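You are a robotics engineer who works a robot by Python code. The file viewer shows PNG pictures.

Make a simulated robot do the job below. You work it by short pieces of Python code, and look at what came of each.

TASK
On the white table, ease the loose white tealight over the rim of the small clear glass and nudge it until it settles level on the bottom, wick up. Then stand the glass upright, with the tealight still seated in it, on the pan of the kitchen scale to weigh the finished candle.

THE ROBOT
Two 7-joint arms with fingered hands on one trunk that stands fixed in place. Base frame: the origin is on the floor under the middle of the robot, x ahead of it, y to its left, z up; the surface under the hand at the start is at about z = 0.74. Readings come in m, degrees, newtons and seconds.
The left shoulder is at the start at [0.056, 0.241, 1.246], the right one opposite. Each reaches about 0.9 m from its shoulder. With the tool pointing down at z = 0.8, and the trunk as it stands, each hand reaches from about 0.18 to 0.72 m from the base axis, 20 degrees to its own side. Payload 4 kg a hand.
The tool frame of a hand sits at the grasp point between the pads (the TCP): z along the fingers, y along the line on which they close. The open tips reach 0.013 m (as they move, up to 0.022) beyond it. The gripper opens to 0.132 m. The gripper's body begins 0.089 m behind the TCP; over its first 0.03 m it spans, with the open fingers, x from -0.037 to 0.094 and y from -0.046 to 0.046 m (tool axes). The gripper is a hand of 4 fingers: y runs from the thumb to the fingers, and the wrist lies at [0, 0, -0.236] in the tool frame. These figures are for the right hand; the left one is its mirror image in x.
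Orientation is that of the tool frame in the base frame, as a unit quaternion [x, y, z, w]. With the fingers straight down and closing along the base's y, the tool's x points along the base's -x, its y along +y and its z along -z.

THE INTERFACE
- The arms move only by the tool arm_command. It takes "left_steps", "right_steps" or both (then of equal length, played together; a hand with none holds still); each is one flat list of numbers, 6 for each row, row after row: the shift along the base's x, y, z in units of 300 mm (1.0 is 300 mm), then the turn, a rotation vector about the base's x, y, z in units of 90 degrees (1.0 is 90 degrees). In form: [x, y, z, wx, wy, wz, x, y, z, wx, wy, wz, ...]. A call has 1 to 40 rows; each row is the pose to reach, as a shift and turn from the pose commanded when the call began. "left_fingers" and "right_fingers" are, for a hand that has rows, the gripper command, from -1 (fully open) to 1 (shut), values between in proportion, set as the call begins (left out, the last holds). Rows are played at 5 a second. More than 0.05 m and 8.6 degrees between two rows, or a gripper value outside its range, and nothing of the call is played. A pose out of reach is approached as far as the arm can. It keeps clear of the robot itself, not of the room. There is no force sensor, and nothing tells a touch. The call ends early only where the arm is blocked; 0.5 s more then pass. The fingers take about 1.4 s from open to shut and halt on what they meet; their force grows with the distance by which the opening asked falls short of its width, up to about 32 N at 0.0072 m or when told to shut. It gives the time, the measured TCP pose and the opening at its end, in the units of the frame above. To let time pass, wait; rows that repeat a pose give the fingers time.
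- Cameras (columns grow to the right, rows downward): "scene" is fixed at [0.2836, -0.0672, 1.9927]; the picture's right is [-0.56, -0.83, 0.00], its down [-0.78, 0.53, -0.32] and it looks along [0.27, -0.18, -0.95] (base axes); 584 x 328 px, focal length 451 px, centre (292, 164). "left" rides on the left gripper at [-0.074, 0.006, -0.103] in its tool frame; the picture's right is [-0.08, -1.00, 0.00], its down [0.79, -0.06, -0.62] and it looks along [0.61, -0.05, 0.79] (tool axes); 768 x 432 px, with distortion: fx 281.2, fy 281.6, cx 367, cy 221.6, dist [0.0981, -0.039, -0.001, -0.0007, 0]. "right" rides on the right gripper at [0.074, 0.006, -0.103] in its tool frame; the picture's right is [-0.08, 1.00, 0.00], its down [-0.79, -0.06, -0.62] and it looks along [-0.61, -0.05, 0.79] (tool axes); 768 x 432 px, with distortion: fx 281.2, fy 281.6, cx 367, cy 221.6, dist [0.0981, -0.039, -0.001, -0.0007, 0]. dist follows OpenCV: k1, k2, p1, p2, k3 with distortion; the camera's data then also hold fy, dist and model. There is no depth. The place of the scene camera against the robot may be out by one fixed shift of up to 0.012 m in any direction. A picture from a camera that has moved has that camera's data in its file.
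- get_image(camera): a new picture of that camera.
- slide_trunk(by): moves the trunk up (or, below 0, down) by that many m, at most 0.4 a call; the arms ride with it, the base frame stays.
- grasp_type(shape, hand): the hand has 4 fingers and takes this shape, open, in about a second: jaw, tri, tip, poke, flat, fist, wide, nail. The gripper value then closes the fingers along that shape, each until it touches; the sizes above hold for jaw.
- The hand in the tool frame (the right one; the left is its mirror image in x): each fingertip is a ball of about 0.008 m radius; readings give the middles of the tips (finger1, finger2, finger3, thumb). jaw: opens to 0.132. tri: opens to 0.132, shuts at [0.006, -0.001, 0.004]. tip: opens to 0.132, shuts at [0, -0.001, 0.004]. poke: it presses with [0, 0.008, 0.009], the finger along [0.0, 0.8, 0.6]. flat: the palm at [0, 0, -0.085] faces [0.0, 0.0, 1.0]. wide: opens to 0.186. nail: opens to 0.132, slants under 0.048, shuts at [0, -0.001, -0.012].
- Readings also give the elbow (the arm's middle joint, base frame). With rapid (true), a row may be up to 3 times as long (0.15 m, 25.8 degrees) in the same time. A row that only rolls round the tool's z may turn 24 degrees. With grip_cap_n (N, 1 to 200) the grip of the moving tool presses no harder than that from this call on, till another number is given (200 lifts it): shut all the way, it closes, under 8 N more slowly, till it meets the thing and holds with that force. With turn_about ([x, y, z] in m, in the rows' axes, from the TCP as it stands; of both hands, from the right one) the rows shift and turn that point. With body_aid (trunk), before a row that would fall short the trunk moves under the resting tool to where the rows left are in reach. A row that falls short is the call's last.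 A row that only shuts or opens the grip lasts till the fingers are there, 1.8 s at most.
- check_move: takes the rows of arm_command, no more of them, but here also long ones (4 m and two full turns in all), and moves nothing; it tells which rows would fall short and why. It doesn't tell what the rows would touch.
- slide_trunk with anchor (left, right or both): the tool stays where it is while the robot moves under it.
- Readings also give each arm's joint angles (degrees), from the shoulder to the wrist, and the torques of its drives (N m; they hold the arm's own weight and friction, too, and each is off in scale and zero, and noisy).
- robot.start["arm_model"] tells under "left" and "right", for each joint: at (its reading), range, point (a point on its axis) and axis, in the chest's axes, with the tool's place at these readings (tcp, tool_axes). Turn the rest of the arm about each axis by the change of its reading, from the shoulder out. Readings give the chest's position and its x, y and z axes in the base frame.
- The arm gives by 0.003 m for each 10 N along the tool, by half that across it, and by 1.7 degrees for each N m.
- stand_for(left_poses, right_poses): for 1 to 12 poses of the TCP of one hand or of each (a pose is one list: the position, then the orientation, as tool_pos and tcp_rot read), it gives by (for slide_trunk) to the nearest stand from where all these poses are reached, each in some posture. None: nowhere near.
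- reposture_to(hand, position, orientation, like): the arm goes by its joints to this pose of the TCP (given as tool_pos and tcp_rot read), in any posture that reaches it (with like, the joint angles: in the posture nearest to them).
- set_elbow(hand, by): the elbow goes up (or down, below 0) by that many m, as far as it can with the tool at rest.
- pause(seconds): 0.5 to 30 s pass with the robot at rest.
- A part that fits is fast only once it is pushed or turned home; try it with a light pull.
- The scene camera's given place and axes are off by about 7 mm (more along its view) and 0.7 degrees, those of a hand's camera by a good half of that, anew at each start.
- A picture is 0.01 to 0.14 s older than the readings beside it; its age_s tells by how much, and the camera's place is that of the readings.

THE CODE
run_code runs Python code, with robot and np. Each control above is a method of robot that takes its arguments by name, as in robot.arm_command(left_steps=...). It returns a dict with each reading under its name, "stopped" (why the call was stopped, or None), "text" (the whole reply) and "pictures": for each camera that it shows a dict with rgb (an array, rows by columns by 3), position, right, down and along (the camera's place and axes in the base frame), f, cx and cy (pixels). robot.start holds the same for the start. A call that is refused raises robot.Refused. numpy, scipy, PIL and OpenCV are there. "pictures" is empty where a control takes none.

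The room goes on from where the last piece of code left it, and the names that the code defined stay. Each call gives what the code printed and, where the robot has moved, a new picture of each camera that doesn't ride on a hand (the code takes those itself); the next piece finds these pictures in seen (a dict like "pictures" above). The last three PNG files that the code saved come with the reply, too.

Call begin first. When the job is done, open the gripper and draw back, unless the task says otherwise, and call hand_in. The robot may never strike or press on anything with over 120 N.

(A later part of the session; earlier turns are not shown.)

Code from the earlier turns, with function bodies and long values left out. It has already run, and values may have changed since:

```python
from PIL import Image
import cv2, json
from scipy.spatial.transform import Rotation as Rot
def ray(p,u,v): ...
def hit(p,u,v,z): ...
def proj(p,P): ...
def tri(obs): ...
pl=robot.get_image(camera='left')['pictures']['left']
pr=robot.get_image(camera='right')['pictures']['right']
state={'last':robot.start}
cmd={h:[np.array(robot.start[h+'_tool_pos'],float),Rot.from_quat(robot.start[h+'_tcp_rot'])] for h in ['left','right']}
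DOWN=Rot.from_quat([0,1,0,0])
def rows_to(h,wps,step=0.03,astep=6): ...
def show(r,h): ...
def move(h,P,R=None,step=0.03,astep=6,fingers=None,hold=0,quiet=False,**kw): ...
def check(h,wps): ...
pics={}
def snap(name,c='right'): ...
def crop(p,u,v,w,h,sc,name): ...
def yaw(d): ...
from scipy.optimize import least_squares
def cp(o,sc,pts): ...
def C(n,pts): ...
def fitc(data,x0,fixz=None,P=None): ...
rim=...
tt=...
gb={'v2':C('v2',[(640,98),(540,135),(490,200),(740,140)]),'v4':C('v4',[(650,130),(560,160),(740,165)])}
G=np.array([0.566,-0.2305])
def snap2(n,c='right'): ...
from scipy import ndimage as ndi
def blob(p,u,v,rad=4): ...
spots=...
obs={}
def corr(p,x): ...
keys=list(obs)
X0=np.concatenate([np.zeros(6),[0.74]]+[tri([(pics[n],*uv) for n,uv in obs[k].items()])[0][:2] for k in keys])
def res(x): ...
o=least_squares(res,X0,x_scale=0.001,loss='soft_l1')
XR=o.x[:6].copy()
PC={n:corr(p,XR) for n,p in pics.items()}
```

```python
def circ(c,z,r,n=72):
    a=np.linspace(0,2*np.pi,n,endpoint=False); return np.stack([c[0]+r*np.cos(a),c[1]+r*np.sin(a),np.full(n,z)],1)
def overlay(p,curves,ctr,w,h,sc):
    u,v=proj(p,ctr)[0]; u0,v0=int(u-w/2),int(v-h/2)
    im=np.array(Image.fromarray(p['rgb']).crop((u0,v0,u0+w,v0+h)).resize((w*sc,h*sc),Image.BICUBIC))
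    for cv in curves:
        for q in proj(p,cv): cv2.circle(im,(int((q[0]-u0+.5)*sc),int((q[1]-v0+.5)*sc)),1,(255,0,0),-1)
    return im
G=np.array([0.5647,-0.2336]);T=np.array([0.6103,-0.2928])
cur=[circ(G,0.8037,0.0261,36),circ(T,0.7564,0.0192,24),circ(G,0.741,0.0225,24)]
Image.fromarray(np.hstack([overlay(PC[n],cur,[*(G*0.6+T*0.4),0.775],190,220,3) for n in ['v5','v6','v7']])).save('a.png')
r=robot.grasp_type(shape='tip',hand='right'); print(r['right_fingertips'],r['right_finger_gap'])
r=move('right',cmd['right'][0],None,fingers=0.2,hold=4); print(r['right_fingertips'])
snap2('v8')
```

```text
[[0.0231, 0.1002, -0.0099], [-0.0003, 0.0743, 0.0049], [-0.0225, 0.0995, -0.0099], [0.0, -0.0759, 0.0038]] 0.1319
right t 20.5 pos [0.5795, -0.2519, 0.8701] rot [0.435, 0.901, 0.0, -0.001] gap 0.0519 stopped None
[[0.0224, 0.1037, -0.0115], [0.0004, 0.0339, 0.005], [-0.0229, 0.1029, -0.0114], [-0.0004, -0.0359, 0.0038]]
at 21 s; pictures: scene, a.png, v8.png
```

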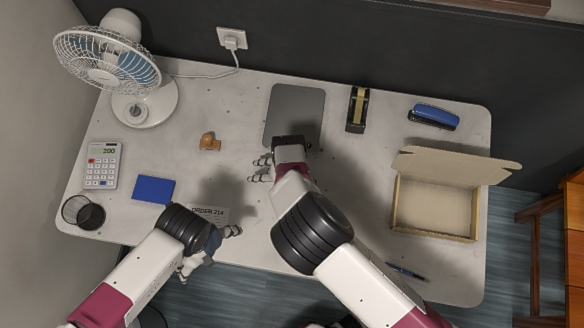

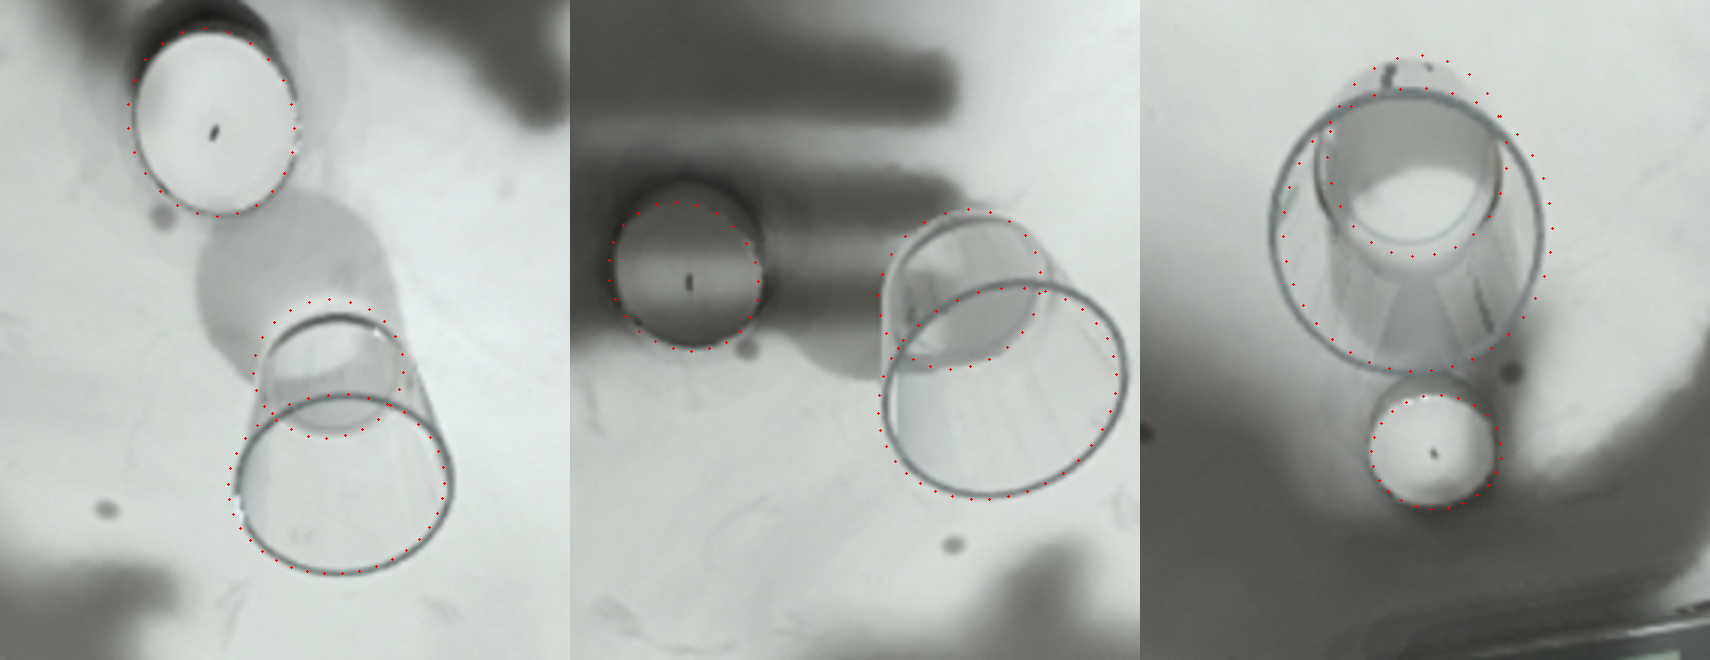

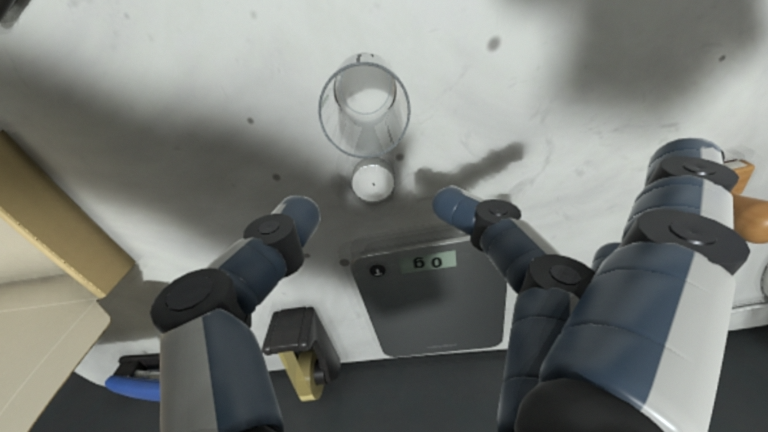

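```python
def ridge(p,curve,span=6,thr=0.08):
    g=p['rgb'].astype(float).mean(2); q=proj(p,curve); out=[]
    for i in range(len(q)):
        t=q[(i+1)%len(q)]-q[i-1]; nrm=np.array([t[1],-t[0]])/np.linalg.norm(t)
        ss=np.arange(-span-3,span+3.01,0.25); pts=q[i]+ss[:,None]*nrm
        if pts.min()<1 or pts[:,0].max()>766 or pts[:,1].max()>430: continue
        val=ndi.gaussian_filter1d(ndi.map_coordinates(g,[pts[:,1],pts[:,0]],order=3),1.5)
        k=10; sc=np.minimum(val[:-2*k],val[2*k:])/val[k:-k]-1
        j=np.argmax(sc)
        if sc[j]>thr:
            j2=j+k-3+np.argmin(val[j+k-3:j+k+4]); out.append(pts[j2])
    return np.array(out)
rimA={n:ridge(PC[n],circ(G,0.8037,0.0261,48)) for n in ['v1','v2','v3','v4','v5','v6','v7','v8']}
print({n:len(v) for n,v in rimA.items()})
def cdist(p,c,z,r,pts):
    q=proj(p,circ(c,z,r,180)); d=np.linalg.norm(pts[:,None]-q[None],axis=2); i=d.argmin(1)
    t=q[(i+1)%180]-q[i-1]; nrm=np.stack([t[:,1],-t[:,0]],1)/np.linalg.norm(t,axis=1)[:,None]
    return ((pts-q[i])*nrm).sum(1)
def res2(x):
    out=list(res(x[:-4]))
    for n,pts in rimA.items(): out+=list(0.4*cdist(corr(pics[n],x),x[-4:-2],x[-2],x[-1],pts))
    return np.array(out)
o2=least_squares(res2,np.r_[o.x,G,0.8037,0.0261],x_scale=0.001,loss='soft_l1',f_scale=0.5)
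print(np.round(o2.x,4),np.sqrt(np.mean(o2.fun**2)),np.sqrt(np.mean(res(o2.x[:-4])**2)))
XR=o2.x[:6].copy(); PC={n:corr(p,XR) for n,p in pics.items()}
G=o2.x[-4:-2].copy(); ZR=o2.x[-2]; ZT=o2.x[6]
ft=fitc(tt,[.58,-.29,.76,.019],P=PC);print('tea',ft); T=ft[0][:2]
cur=[circ(G,ZR,o2.x[-1],36),circ(T,ft[0][2],0.0192,24),circ(G,ZT,0.0225,24)]
Image.fromarray(np.hstack([overlay(PC[n],cur,[*(G*0.6+T*0.4),0.775],190,220,3) for n in ['v5','v6','v7']])).save('a.png')
```

```text
Traceback (most recent call last):
  File "code11", line 14, in <module>
    rimA={n:ridge(PC[n],circ(G,0.8037,0.0261,48)) for n in ['v1','v2','v3','v4','v5','v6','v7','v8']}
                  ~~^^^
KeyError: 'v8'
at 21 s; pictures: none, as the robot has not moved
```

```python
PC={n:corr(p,XR) for n,p in pics.items()}
rimA={n:ridge(PC[n],circ(G,0.8037,0.0261,48)) for n in ['v1','v2','v3','v4','v5','v6','v7','v8']}
print({n:len(v) for n,v in rimA.items()})
def cdist(p,c,z,r,pts):
    q=proj(p,circ(c,z,r,180)); d=np.linalg.norm(pts[:,None]-q[None],axis=2); i=d.argmin(1)
    t=q[(i+1)%180]-q[i-1]; nrm=np.stack([t[:,1],-t[:,0]],1)/np.linalg.norm(t,axis=1)[:,None]
    return ((pts-q[i])*nrm).sum(1)
def res2(x):
    out=list(res(x[:-4]))
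    for n,pts in rimA.items(): out+=list(0.4*cdist(corr(pics[n],x),x[-4:-2],x[-2],x[-1],pts))
    return np.array(out)
o2=least_squares(res2,np.r_[o.x,G,0.8037,0.0261],x_scale=0.001,loss='soft_l1',f_scale=0.5)
print(np.round(o2.x,4),np.sqrt(np.mean(o2.fun**2)),np.sqrt(np.mean(res(o2.x[:-4])**2)))
XR=o2.x[:6].copy(); PC={n:corr(p,XR) for n,p in pics.items()}
G=o2.x[-4:-2].copy(); ZR=o2.x[-2]; ZT=o2.x[6]
ft=fitc(tt,[.58,-.29,.76,.019],P=PC);print('tea',ft); T=ft[0][:2]
cur=[circ(G,ZR,o2.x[-1],36),circ(T,ft[0][2],0.0192,24),circ(G,ZT,0.0225,24)]
Image.fromarray(np.hstack([overlay(PC[n],cur,[*(G*0.6+T*0.4),0.775],190,220,3) for n in ['v5','v6','v7']])).save('a.png')
```

```text
{'v1': 48, 'v2': 40, 'v3': 46, 'v4': 48, 'v5': 47, 'v6': 48, 'v7': 44, 'v8': 43}
[-1.500e-03 -3.100e-03  2.000e-04 -0.000e+00 -1.000e-02  8.800e-03
  7.386e-01  6.197e-01 -2.650e-01  6.228e-01 -1.649e-01  5.363e-01
 -3.444e-01  5.000e-01 -3.070e-01  6.464e-01 -4.084e-01  6.042e-01
 -4.224e-01  5.630e-01 -2.346e-01  8.032e-01  2.580e-02] 0.5135020250939197 0.5581347461298721
tea (array([ 0.6097, -0.2929,  0.7549,  0.0192]), np.float64(0.46))
at 21 s; pictures: a.png
```

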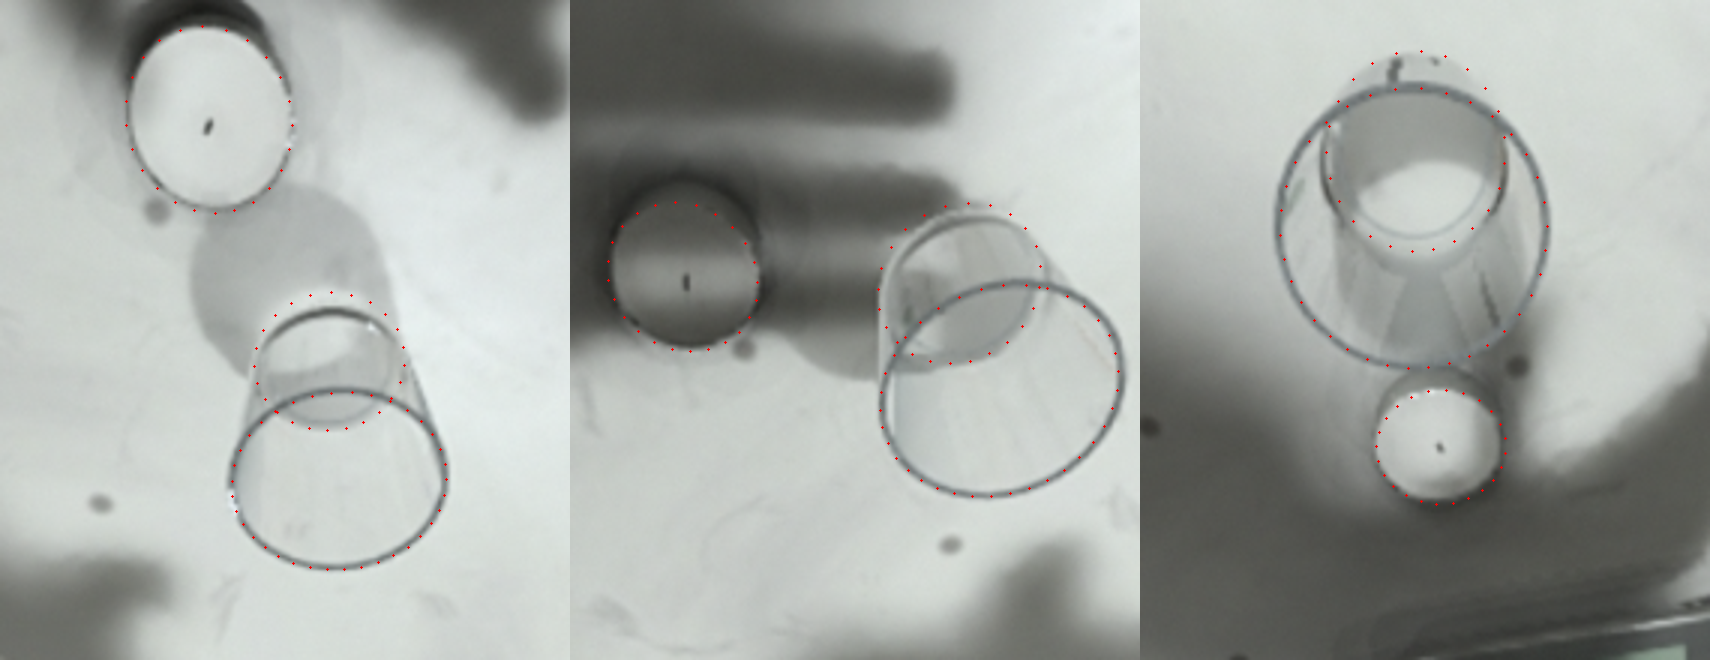

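```python
RG=yaw(-51.5)*DOWN
def snapc(n):
    p=snap2(n); PC[n]=corr(p,XR); return PC[n]
def toolframe(p):
    # tool pose from the nominal camera data
    A=np.stack([p['right'],p['down'],p['along']],1)
    return A
def sphere_outline(p,c,r,n=30):
    d=c-p['position']; d=d/np.linalg.norm(d); a=np.cross(d,[0.3,0.5,0.1]);a/=np.linalg.norm(a);b=np.cross(d,a)
    t=np.linspace(0,2*np.pi,n,endpoint=False); return c+r*(np.cos(t)[:,None]*a+np.sin(t)[:,None]*b)
def tips(r,h='right'):
    return np.array(r[h+'_tool_pos'])+Rot.from_quat(r[h+'_tcp_rot']).apply(np.array(r[h+'_fingertips']))
move('right',[T[0],T[1],0.87],RG)
r=move('right',[T[0],T[1],0.795],RG,step=0.02,hold=2); print(r['right_fingertips'])
p=snapc('g1'); tp=tips(r); print(tp)
cur=[circ(T,0.7549,0.0192,24),sphere_outline(p,tp[1],0.008),sphere_outline(p,tp[3],0.008)]
Image.fromarray(overlay(p,cur,[*T,0.775],260,170,4)).save('a.png')
```

```text
right t 21.3 pos [0.609, -0.2944, 0.8685] rot [0.435, 0.901, -0.001, -0.002] gap 0.0519 stopped None
right t 22.7 pos [0.6096, -0.2942, 0.7935] rot [0.435, 0.901, -0.001, -0.001] gap 0.0519 stopped None
[[0.0224, 0.1037, -0.0115], [0.0004, 0.0339, 0.005], [-0.0229, 0.1029, -0.0114], [-0.0004, -0.0359, 0.0038]]
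[[ 0.67690295 -0.21215376  0.80474401]
 [ 0.63588372 -0.27280778  0.7884099 ]
 [ 0.70444996 -0.24812434  0.80460397]
 [ 0.58172667 -0.31684429  0.78979547]]
at 23 s; pictures: scene, g1.png, a.png
```

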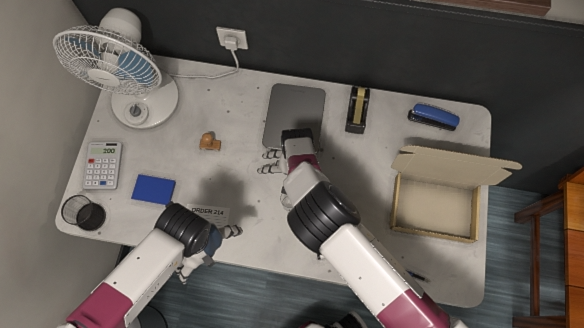

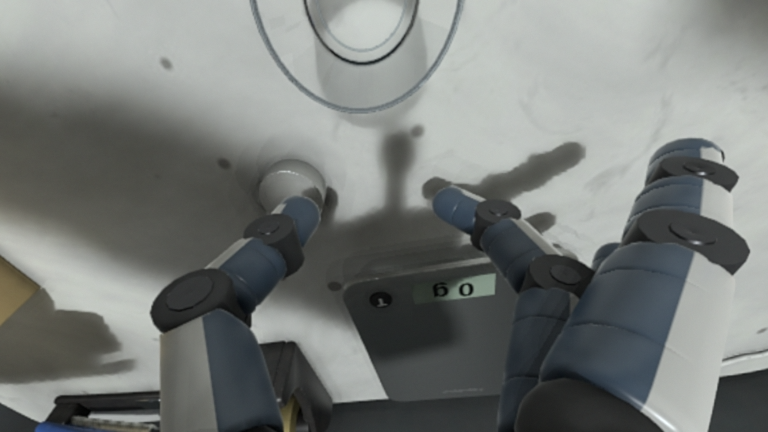

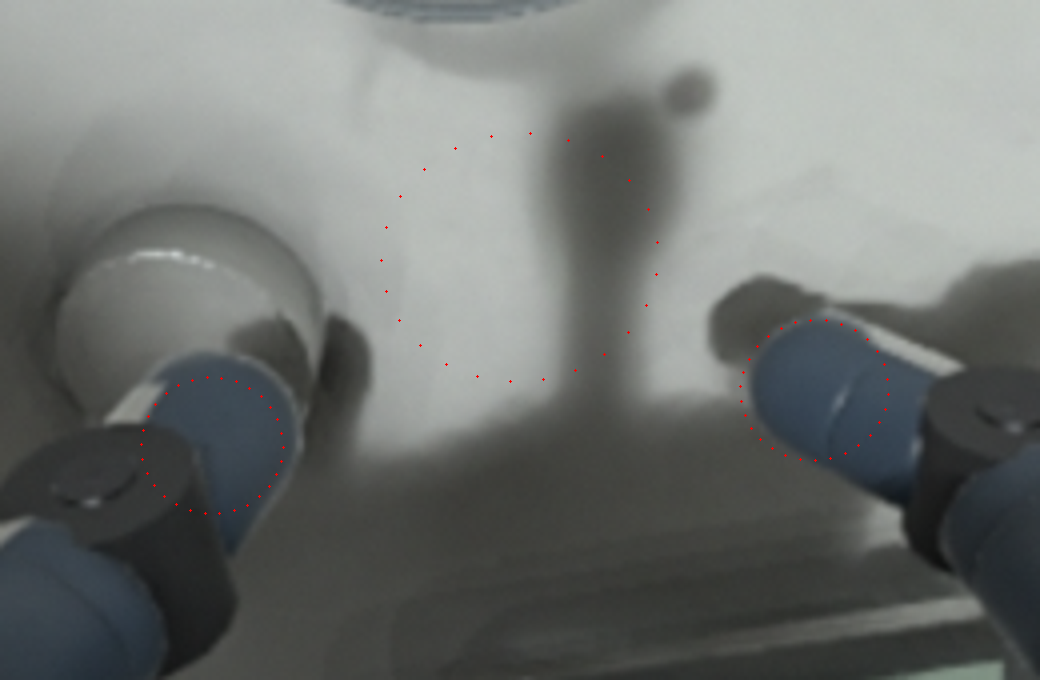

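```python
p=snapc('g2')
print(hit(p,292,191,0.755))
r=move('right',[0.60,-0.32,0.84],RG,step=0.02,hold=2)
p=snapc('g3')
cur=[circ(G,ZR,0.0258,36),circ(T,0.7549,0.0192,24)]
Image.fromarray(overlay(p,cur,[0.59,-0.29,0.775],300,260,3)).save('a.png')
```

```text
[ 0.57594691 -0.32820353  0.755     ]
right t 24.0 pos [0.5991, -0.3205, 0.8398] rot [0.435, 0.901, 0.0, 0.0] gap 0.0519 stopped None
at 24 s; pictures: scene, g2.png, g3.png, a.png
```

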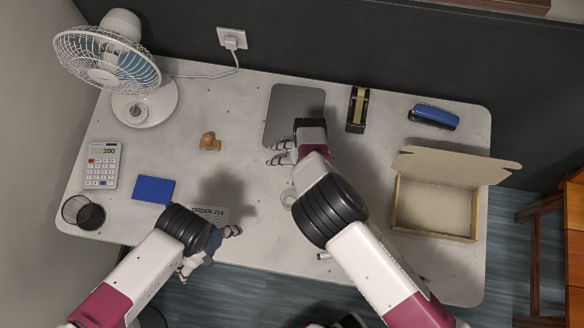

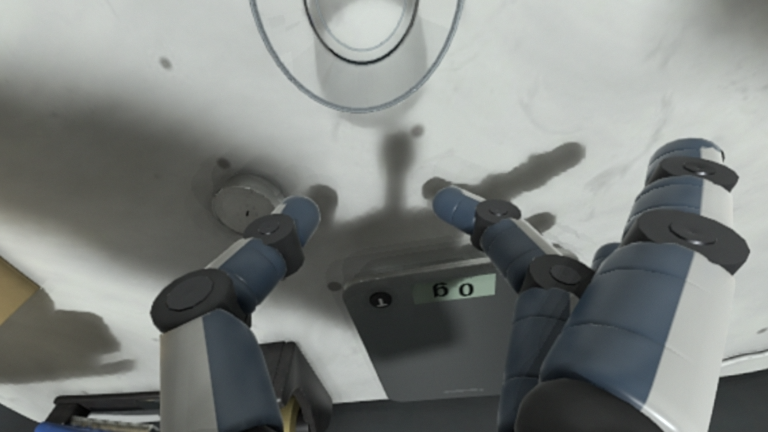

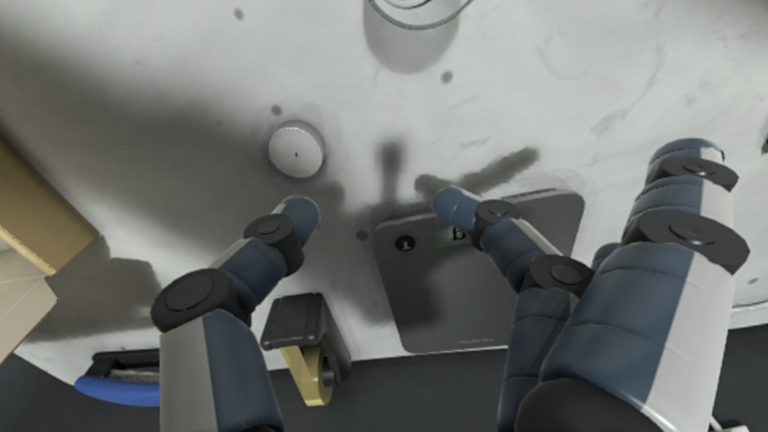

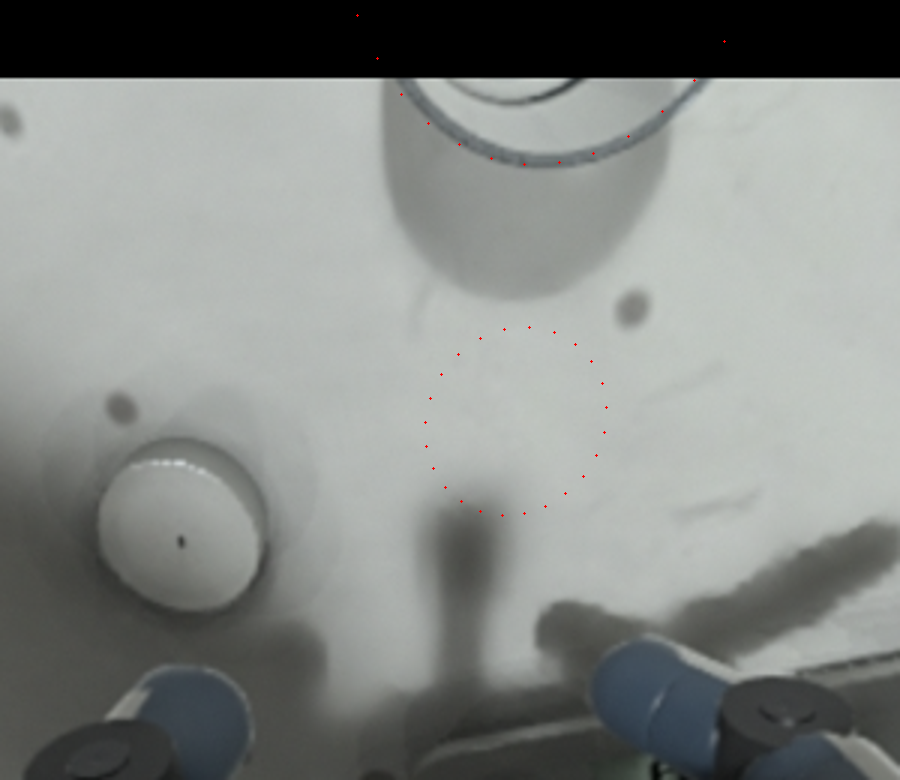

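```python
robot.pause(seconds=2)
p=snapc('g4')
for n in ['g2','g3','g4']:
    u,v=(247,212) if n=='g2' else (296,154)
    b=blob(PC[n],u,v); print(n,np.round(b,2),hit(PC[n],b[0],b[1],0.758))
r=move('right',[0.562,-0.354,0.84],RG,step=0.02,hold=2)
p=snapc('g5')
Image.fromarray(overlay(p,[],[0.562,-0.354,0.755],120,120,7)).save('a.png'); print(proj(p,[0.562,-0.354,0.755]))
```

```text
g2 [246.9  213.19   0.57  13.  ] [ 0.56002457 -0.35522749  0.758     ]
g3 [295.99 154.14   0.42   9.  ] [ 0.56083531 -0.35445468  0.758     ]
g4 [296.47 154.01   0.39   7.  ] [ 0.56090516 -0.35443584  0.758     ]
right t 27.2 pos [0.5625, -0.354, 0.8404] rot [0.435, 0.9, 0.0, -0.001] gap 0.0519 stopped None
[[370.44493796 141.45049405]]
at 27 s; pictures: scene, g4.png, g5.png, a.png
```

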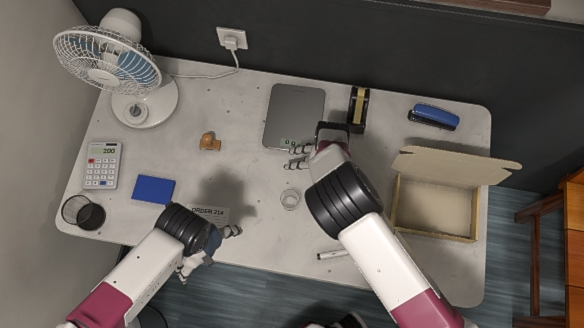

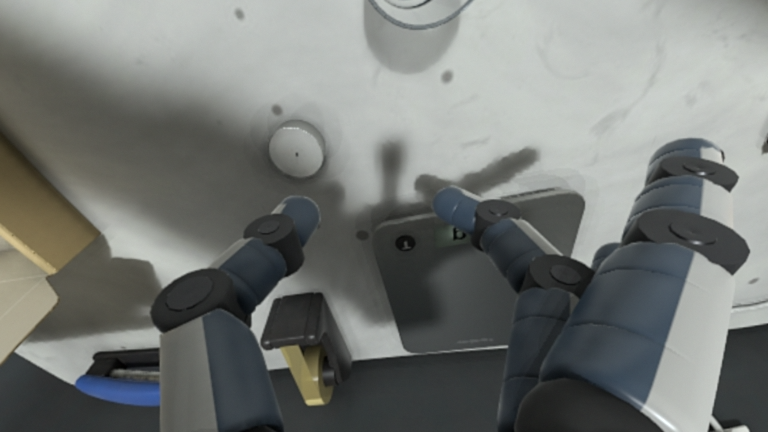

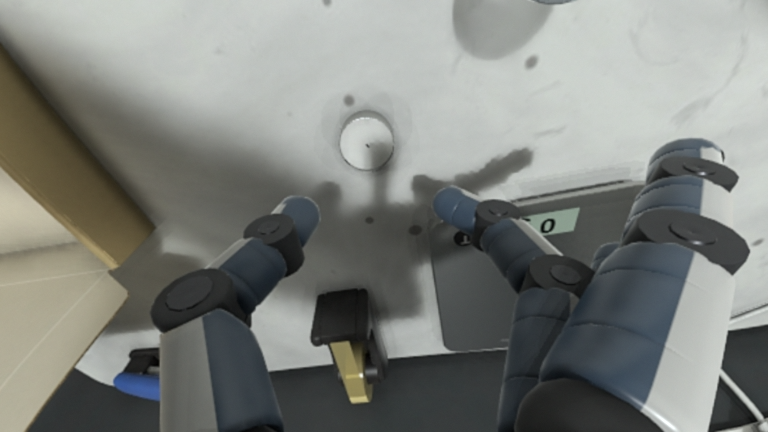

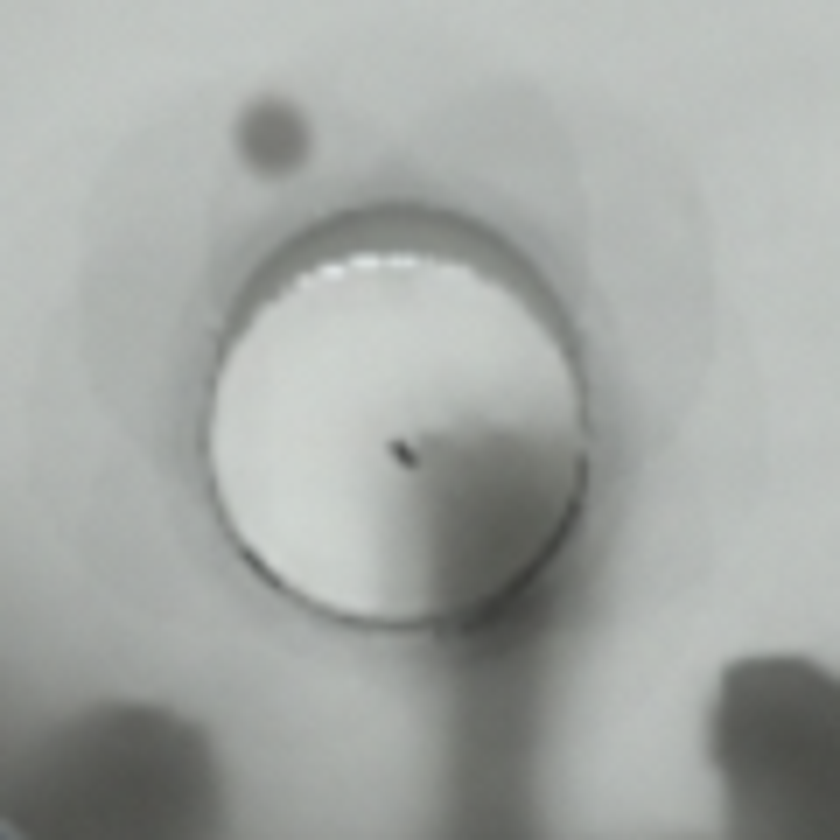

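```python
t5={'g5':cp((310,81),7,[(208,440),(245,555),(390,628),(530,575),(587,450),(530,300),(385,256),(260,305)])}
f=fitc(t5,[.56,-.35,.755,.019],fixz=0.755,P=PC);print(f); T=f[0][:2].copy()
yv=RG.apply([0,1,0]); xv=RG.apply([1,0,0])
tgt=np.array([*T,0.78])+yv*0.001
r=move('right',tgt,RG,step=0.015,hold=3)
p=snapc('g6'); tp=tips(r); print(tp, (tp[1]+tp[3])/2)
cur=[circ(T,0.755,0.0192,24),circ(T,0.7386,0.0192,24),sphere_outline(p,tp[1],0.008),sphere_outline(p,tp[3],0.008)]
Image.fromarray(overlay(p,cur,[*T,0.765],220,140,5)).save('a.png')
```

```text
(array([ 0.561 , -0.3578,  0.7554,  0.019 ]), np.float64(0.23))
right t 28.8 pos [0.5636, -0.3582, 0.7804] rot [0.434, 0.901, 0.0, -0.001] gap 0.0519 stopped None
[[ 0.63074542 -0.27605329  0.79185034]
 [ 0.58984957 -0.3367514   0.77537131]
 [ 0.65835724 -0.31197396  0.79166941]
 [ 0.53577069 -0.38088766  0.77663044]] [ 0.56281013 -0.35881953  0.77600088]
at 29 s; pictures: scene, g6.png, a.png
```

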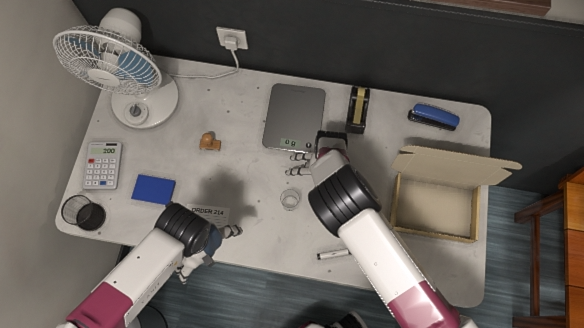

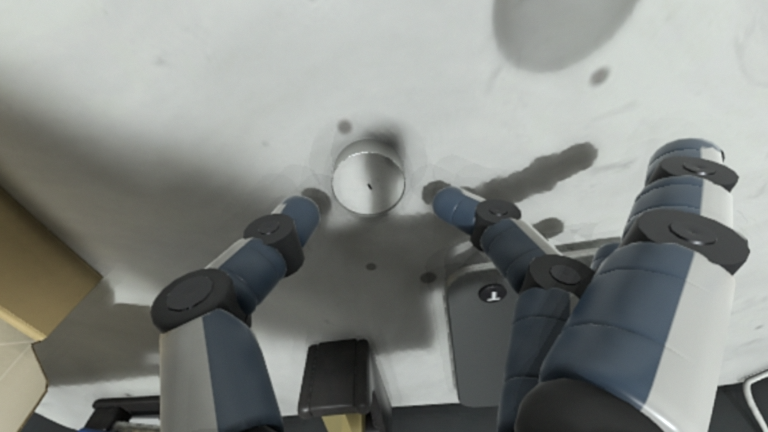

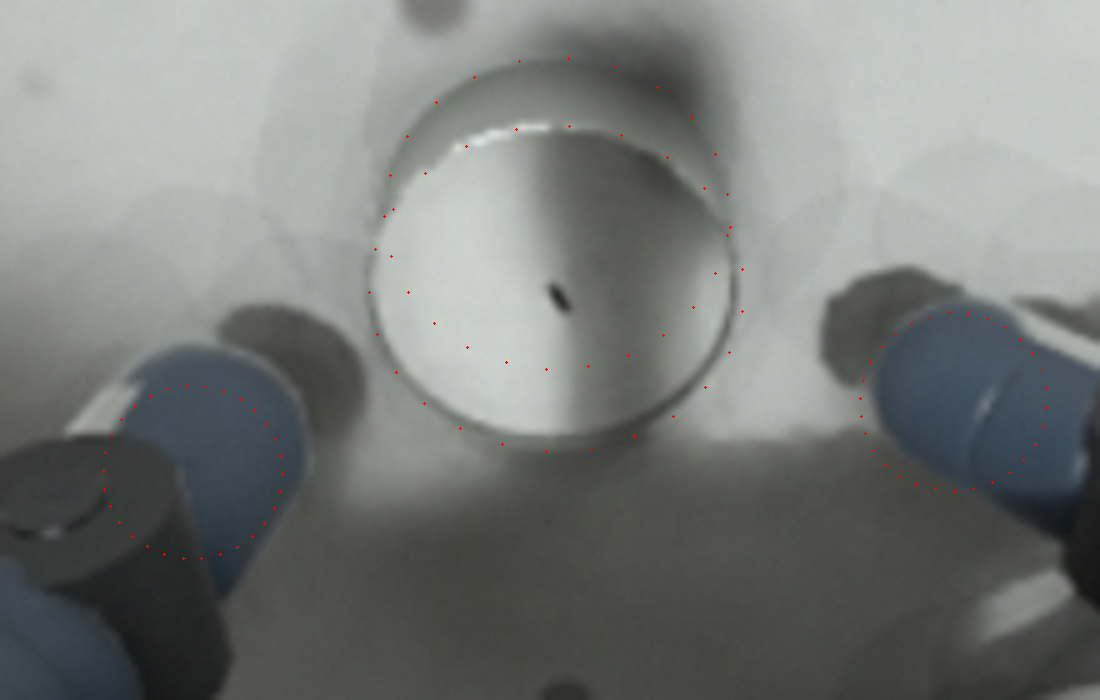

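```python
r=robot.get_image(camera='right'); print([k for k in r.keys()])
Ls=[]
for i in range(6):
    r=robot.get_image(camera='right'); p0=r['pictures']['right']
    if 'right_tool_pos' in r:
        Rt=Rot.from_quat(r['right_tcp_rot']); 
        Ls.append(np.r_[Rt.inv().apply(p0['position']-r['right_tool_pos']),Rt.inv().apply(p0['right']),Rt.inv().apply(p0['down']),Rt.inv().apply(p0['along'])])
    print(p0['position'],r.get('right_tool_pos'))
print(np.round(Ls,4))
s0=robot.start
print(pl['position'],pr['position'],s0['right_tool_pos'],pr['right'],pr['down'],pr['along'])
```

```text
['stopped', 'text', 'taken', 'pictures']
[ 0.5217 -0.2959  0.8825] None
[ 0.5217 -0.2959  0.8825] None
[ 0.5217 -0.2959  0.8825] None
[ 0.5217 -0.2959  0.8825] None
[ 0.5217 -0.2959  0.8825] None
[ 0.5217 -0.2959  0.8825] None
[]
[0.5909 0.0122 1.1282] [ 0.2718 -0.3966  1.1736] [0.3458, -0.4017, 1.0695] [0.0787 0.9969 0.    ] [ 0.785  -0.0619  0.6164] [ 0.6144 -0.0484 -0.7875]
at 29 s; pictures: none, as the robot has not moved
```

```python
def toolcam(img,dz=0.0):
    q=dict(img); q['position']=np.array([0.074,0.006,-0.103]); q['right']=np.array([-0.0783,0.9969,0]);q['down']=np.array([-0.7853,-0.0617,-0.616]);q['along']=np.array([-0.6141,-0.0482,0.7878])
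    q=corr(q,XR); q['position']=q['position']+[0,0,dz]; return q
ft_=np.array(state['last']['right_fingertips'])
ims=[]
for dz in [0,-0.002]:
    q=toolcam(pics['g6'],dz)
    ims.append(overlay(q,[sphere_outline(q,ft_[1],0.008),sphere_outline(q,ft_[3],0.009)],[0,0,0.01],220,80,5))
Image.fromarray(np.vstack(ims)).save('a.png')
u,v=proj(PC['g6'],[*T,0.765])[0]; o6=(int(u-110),int(v-70))
t6={'g6':cp(o6,5,[(370,285),(400,375),(470,425),(550,440),(660,412),(720,345),(737,280),(700,185),(620,137),(540,127),(460,147),(400,200)])}
for z in [0.024,0.0255,0.027]:
    print(z,fitc(t6,[0,0,z,0.019],fixz=z,P={'g6':toolcam(pics['g6'])}))
```

```text
0.024 (array([ 0.0022, -0.0019,  0.0203,  0.0186]), np.float64(0.2))
0.0255 (array([ 0.0013, -0.002 ,  0.0215,  0.0188]), np.float64(0.2))
0.027 (array([ 0.0004, -0.002 ,  0.027 ,  0.019 ]), np.float64(0.2))
at 29 s; pictures: a.png
```

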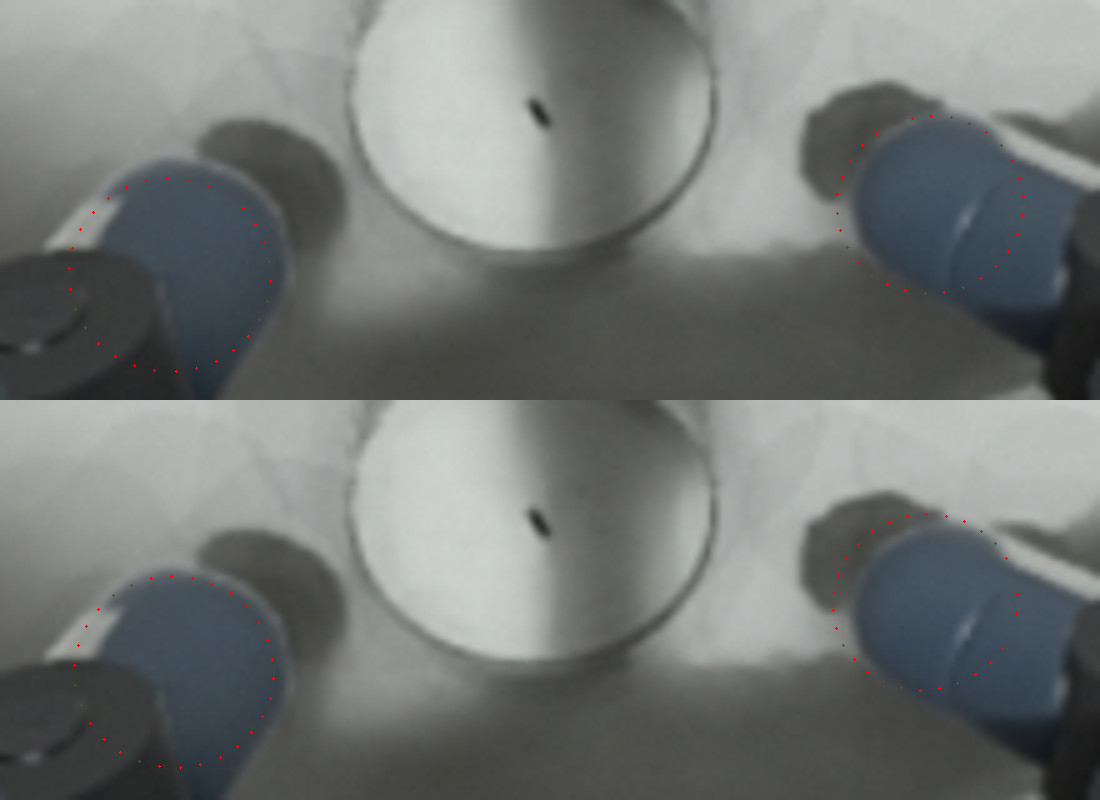

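```python
tgt=cmd['right'][0]+xv*0.0008-yv*0.0015; tgt[2]=0.7555
r=move('right',tgt,RG,step=0.008,hold=3)
p=snapc('g7'); q=toolcam(pics['g7'],-0.001)
Image.fromarray(overlay(q,[circ([0,-0.001],0.0,0.0191,24),circ([0,-0.001],0.016,0.0191,24)],[0,0,0.003],220,140,5)).save('a.png')
```

```text
right t 30.3 pos [0.5608, -0.3577, 0.755] rot [0.434, 0.901, 0.0, -0.001] gap 0.0519 stopped None
at 30 s; pictures: scene, g7.png, a.png
```

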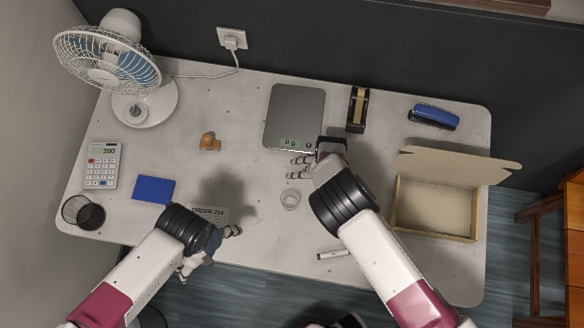

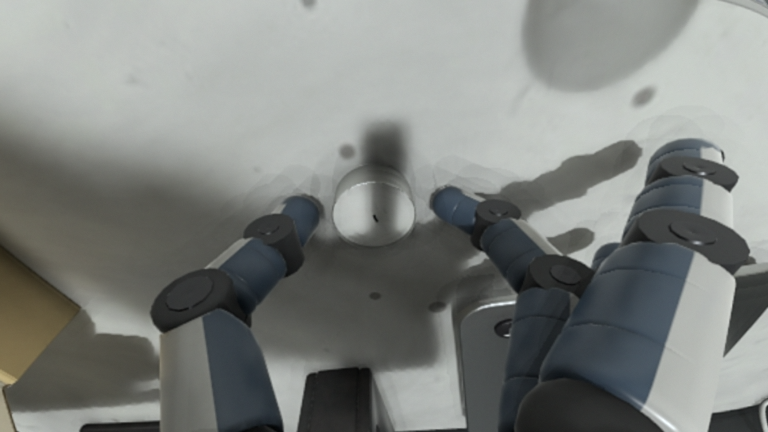

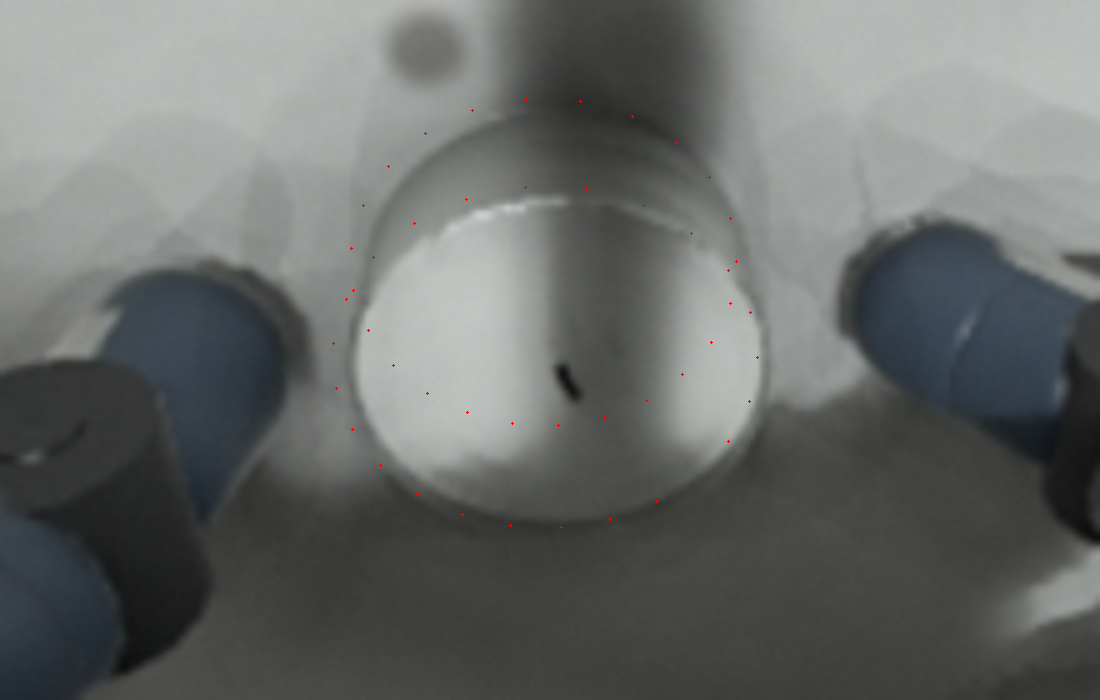

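```python
r=move('right',cmd['right'][0],RG,fingers=1,hold=8,grip_cap_n=5); print(r['right_fingertips'])
p=snapc('g8')
r=move('right',cmd['right'][0]+[0,0,0.03],RG,step=0.008,hold=2); print(r['right_fingertips'])
p=snapc('g9')
ims=[]
for n in ['g8','g9']:
    q=toolcam(pics[n],-0.001)
    ims.append(overlay(q,[circ([0,0],0.0,0.0191,24),circ([0,0],0.016,0.0191,24)],[0,0,0.003],200,110,5))
Image.fromarray(np.vstack(ims)).save('a.png')
```

```text
right t 32.9 pos [0.5608, -0.3577, 0.755] rot [0.434, 0.901, 0.0, -0.001] gap 0.0326 stopped None
[[0.0234, 0.0902, -0.0025], [0.0008, 0.0251, 0.005], [-0.0224, 0.0895, -0.0022], [0.0005, -0.0267, 0.0047]]
right t 34.2 pos [0.5606, -0.3589, 0.7857] rot [0.434, 0.901, 0.0, -0.001] gap 0.0326 stopped None
[[0.0234, 0.0902, -0.0025], [0.0008, 0.0251, 0.005], [-0.0224, 0.0895, -0.0022], [0.0005, -0.0267, 0.0047]]
at 34 s; pictures: scene, g8.png, g9.png, a.png
```

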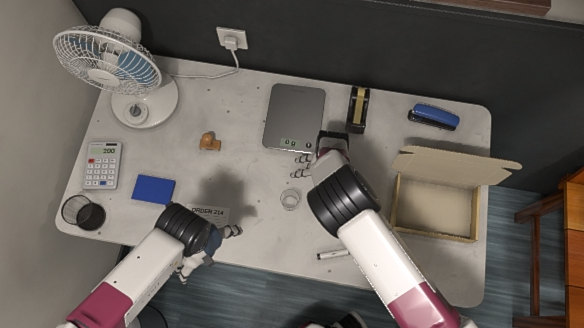

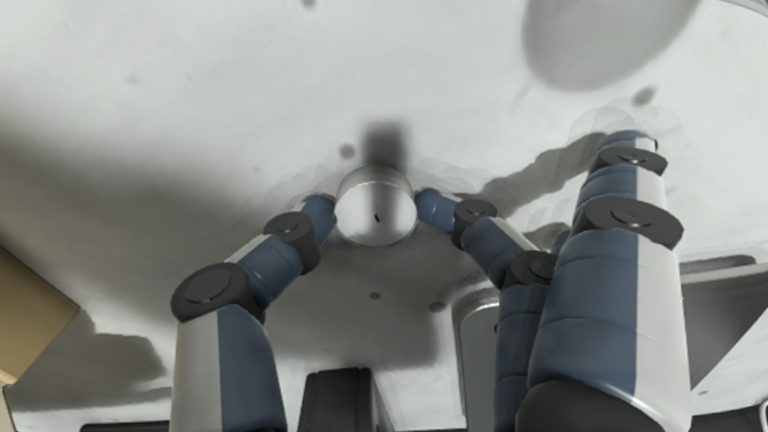

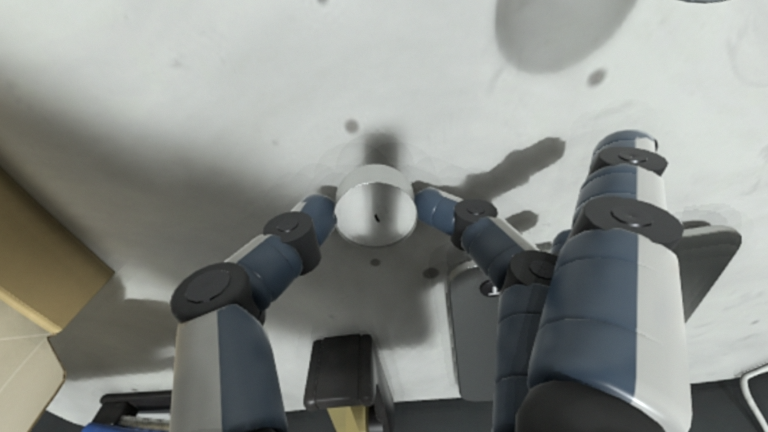

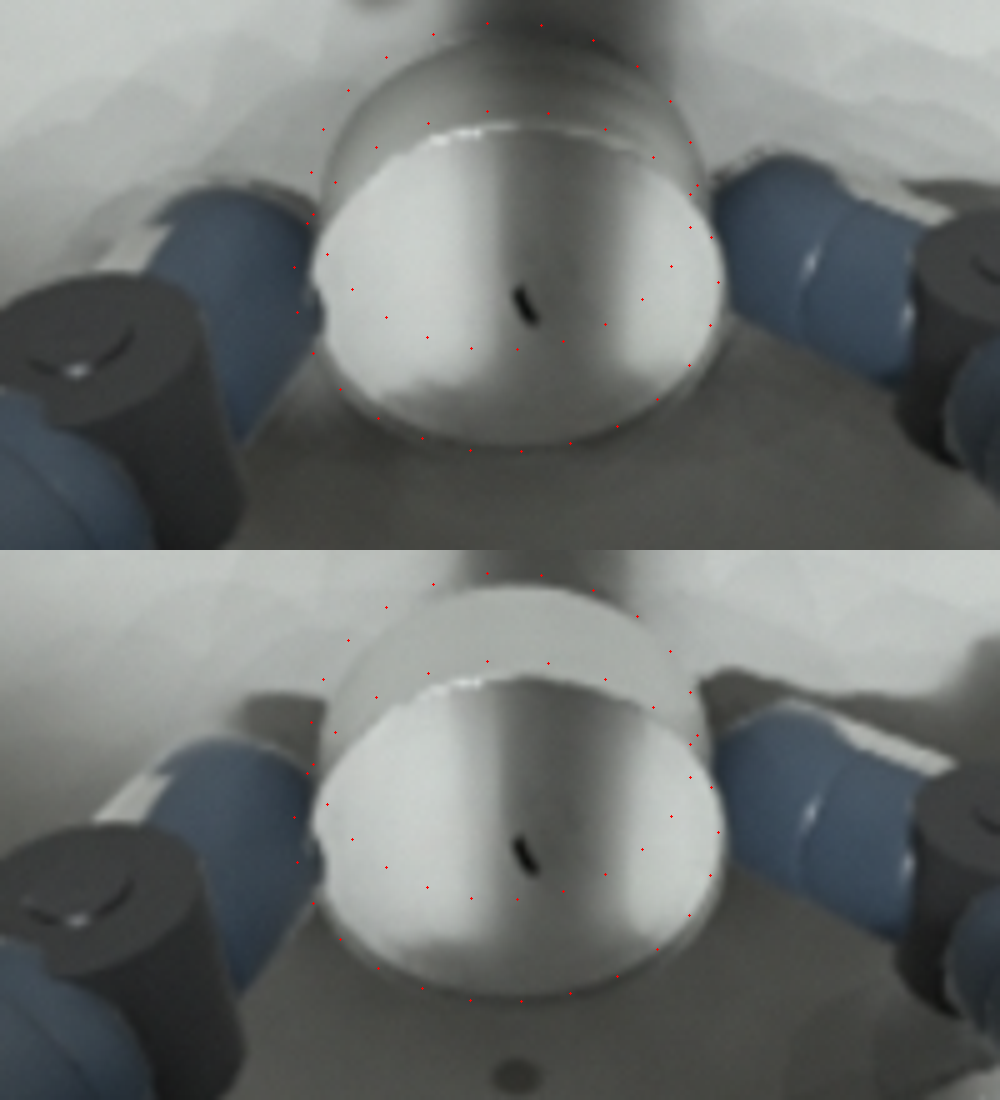

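```python
t9={'g9':cp((int(proj(toolcam(pics['g9'],-0.001),[0,0,0.003])[0][0]-100),int(proj(toolcam(pics['g9'],-0.001),[0,0,0.003])[0][1]-55)),5,[(314,280),(345,385),(430,432),(520,446),(620,425),(700,362),(726,280),(700,205),(620,147),(525,127),(440,140),(350,205)])}
for z in [0,0.001,0.002]: print(fitc(t9,[0,0,z,0.019],fixz=z,P={'g9':toolcam(pics['g9'],-0.001)}))
p0=cmd['right'][0].copy()
move('right',[p0[0],p0[1],0.85],RG,step=0.02)
move('right',[G[0],G[1],0.85],RG,step=0.02,hold=1)
r=move('right',[G[0],G[1],0.835],RG,step=0.008,hold=3)
p=snapc('h1'); q=toolcam(pics['h1'],-0.001)
Image.fromarray(overlay(q,[circ([0,0],0.835-0.8042,0.0258,48)],[0,0,0.03],200,180,5)).save('a.png')
```

```text
(array([-0.0006,  0.0011, -0.0003,  0.0183]), np.float64(0.36))
(array([-0.0013,  0.0011,  0.001 ,  0.0185]), np.float64(0.36))
(array([-0.0021,  0.001 ,  0.002 ,  0.0187]), np.float64(0.37))
right t 35.4 pos [0.5589, -0.3576, 0.8487] rot [0.434, 0.901, 0.0, 0.0] gap 0.0326 stopped None
right t 37.5 pos [0.5628, -0.2361, 0.8496] rot [0.434, 0.901, 0.0, -0.001] gap 0.0326 stopped None
right t 38.6 pos [0.5625, -0.236, 0.8335] rot [0.434, 0.901, 0.0, -0.001] gap 0.0326 stopped None
at 39 s; pictures: scene, h1.png, a.png
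```

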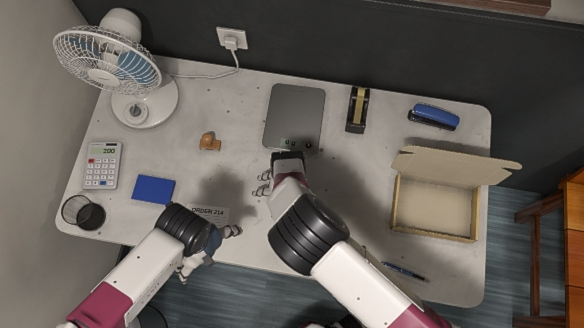

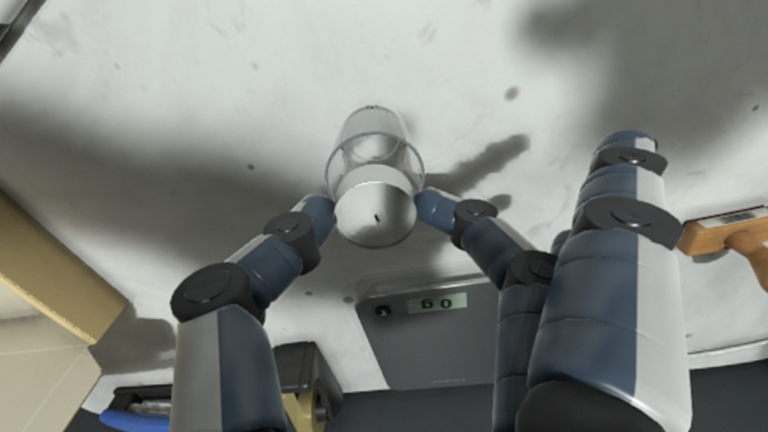

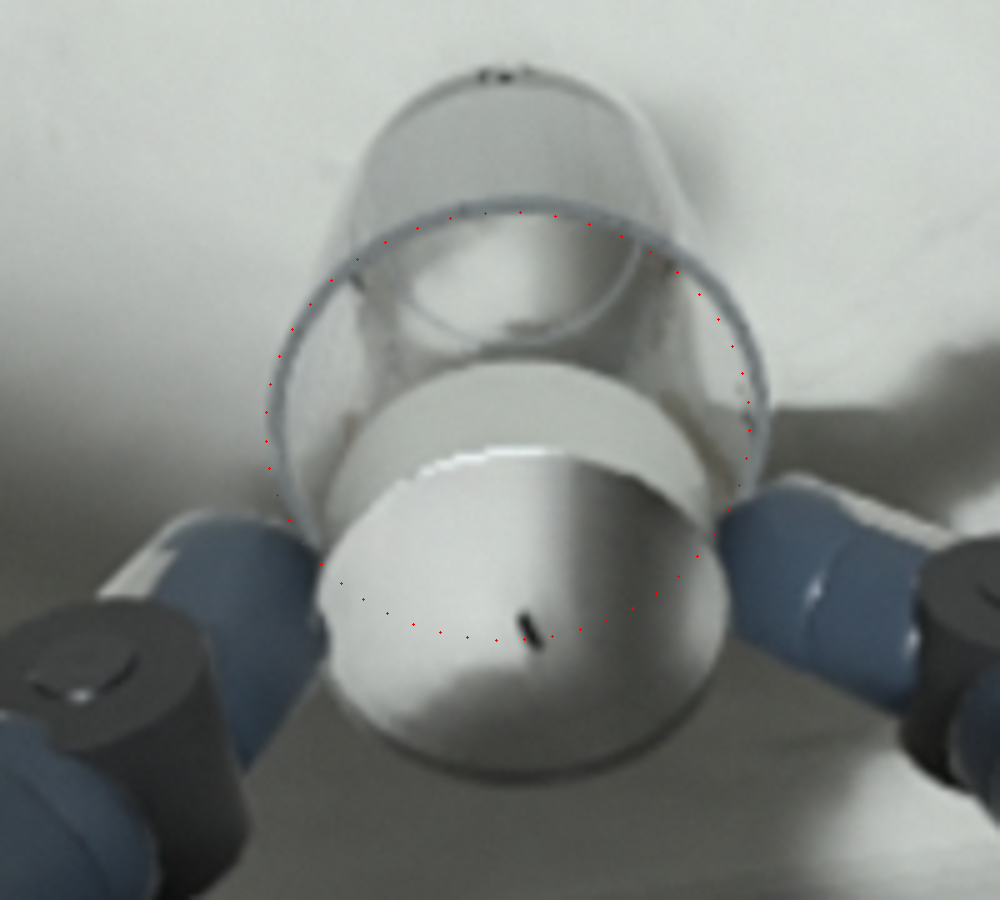

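```python
def rimfit(name,z,c=(0,0),a0=-95,a1=95,R=0.0258):
    q=toolcam(pics[name],-0.001)
    a=np.radians(np.linspace(a0,a1,40)); cv=np.stack([c[0]+R*np.cos(a),c[1]+R*np.sin(a),np.full(40,z)],1)
    pts=ridge(q,cv,span=5,thr=0.05)[1:-1]
    f=least_squares(lambda x:cdist(q,x[:2],z,x[2],pts),[c[0],c[1],R],x_scale=0.001,loss='soft_l1',f_scale=0.3)
    g=least_squares(lambda x:cdist(q,x[:2],x[2],R,pts),[c[0],c[1],z],x_scale=0.001,loss='soft_l1',f_scale=0.3)
    print(len(pts),'z fixed',z,'-> x,y,r',np.round(f.x,4),round(np.median(abs(f.fun)),2),' r fixed -> x,y,z',np.round(g.x,4),round(np.median(abs(g.fun)),2))
    return f.x,g.x
for z in [0.029,0.031]: rimfit('h1',z)
```

```text
31 z fixed 0.029 -> x,y,r [0.0014 0.0013 0.0255] 0.23  r fixed -> x,y,z [0.0004 0.0012 0.0307] 0.23
33 z fixed 0.031 -> x,y,r [0.0003 0.0012 0.0258] 0.2  r fixed -> x,y,z [0.0004 0.0012 0.0308] 0.2
at 39 s; pictures: none, as the robot has not moved
```

```python
tgt=cmd['right'][0]+xv*0.0016+[0,0,-0.009]
r=move('right',tgt,RG,step=0.004,hold=3)
p=snapc('h2'); rimfit('h2',0.022,(-0.001,0.001),-75,75)
tgt=cmd['right'][0]+[0,0,-0.0055]
r=move('right',tgt,RG,step=0.002,hold=3)
p=snapc('h3'); rimfit('h3',0.0163,(-0.001,0.001),-70,70)
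q=toolcam(pics['h3'],-0.001)
Image.fromarray(overlay(q,[circ([-0.0013,0.0011],0.0163,0.0258,48)],[0,0,0.02],200,180,5)).save('a.png')
```

```text
right t 39.9 pos [0.561, -0.2331, 0.825] rot [0.434, 0.901, 0.0, -0.001] gap 0.0326 stopped None
30 z fixed 0.022 -> x,y,r [-0.0025  0.001   0.0259] 0.21  r fixed -> x,y,z [-0.0022  0.001   0.0215] 0.21
right t 41.2 pos [0.5607, -0.2335, 0.8198] rot [0.434, 0.901, 0.0, -0.001] gap 0.0326 stopped None
28 z fixed 0.0163 -> x,y,r [-0.0021  0.0008  0.0256] 0.18  r fixed -> x,y,z [-0.0027  0.0008  0.0172] 0.18
at 41 s; pictures: scene, h2.png, h3.png, a.png
```

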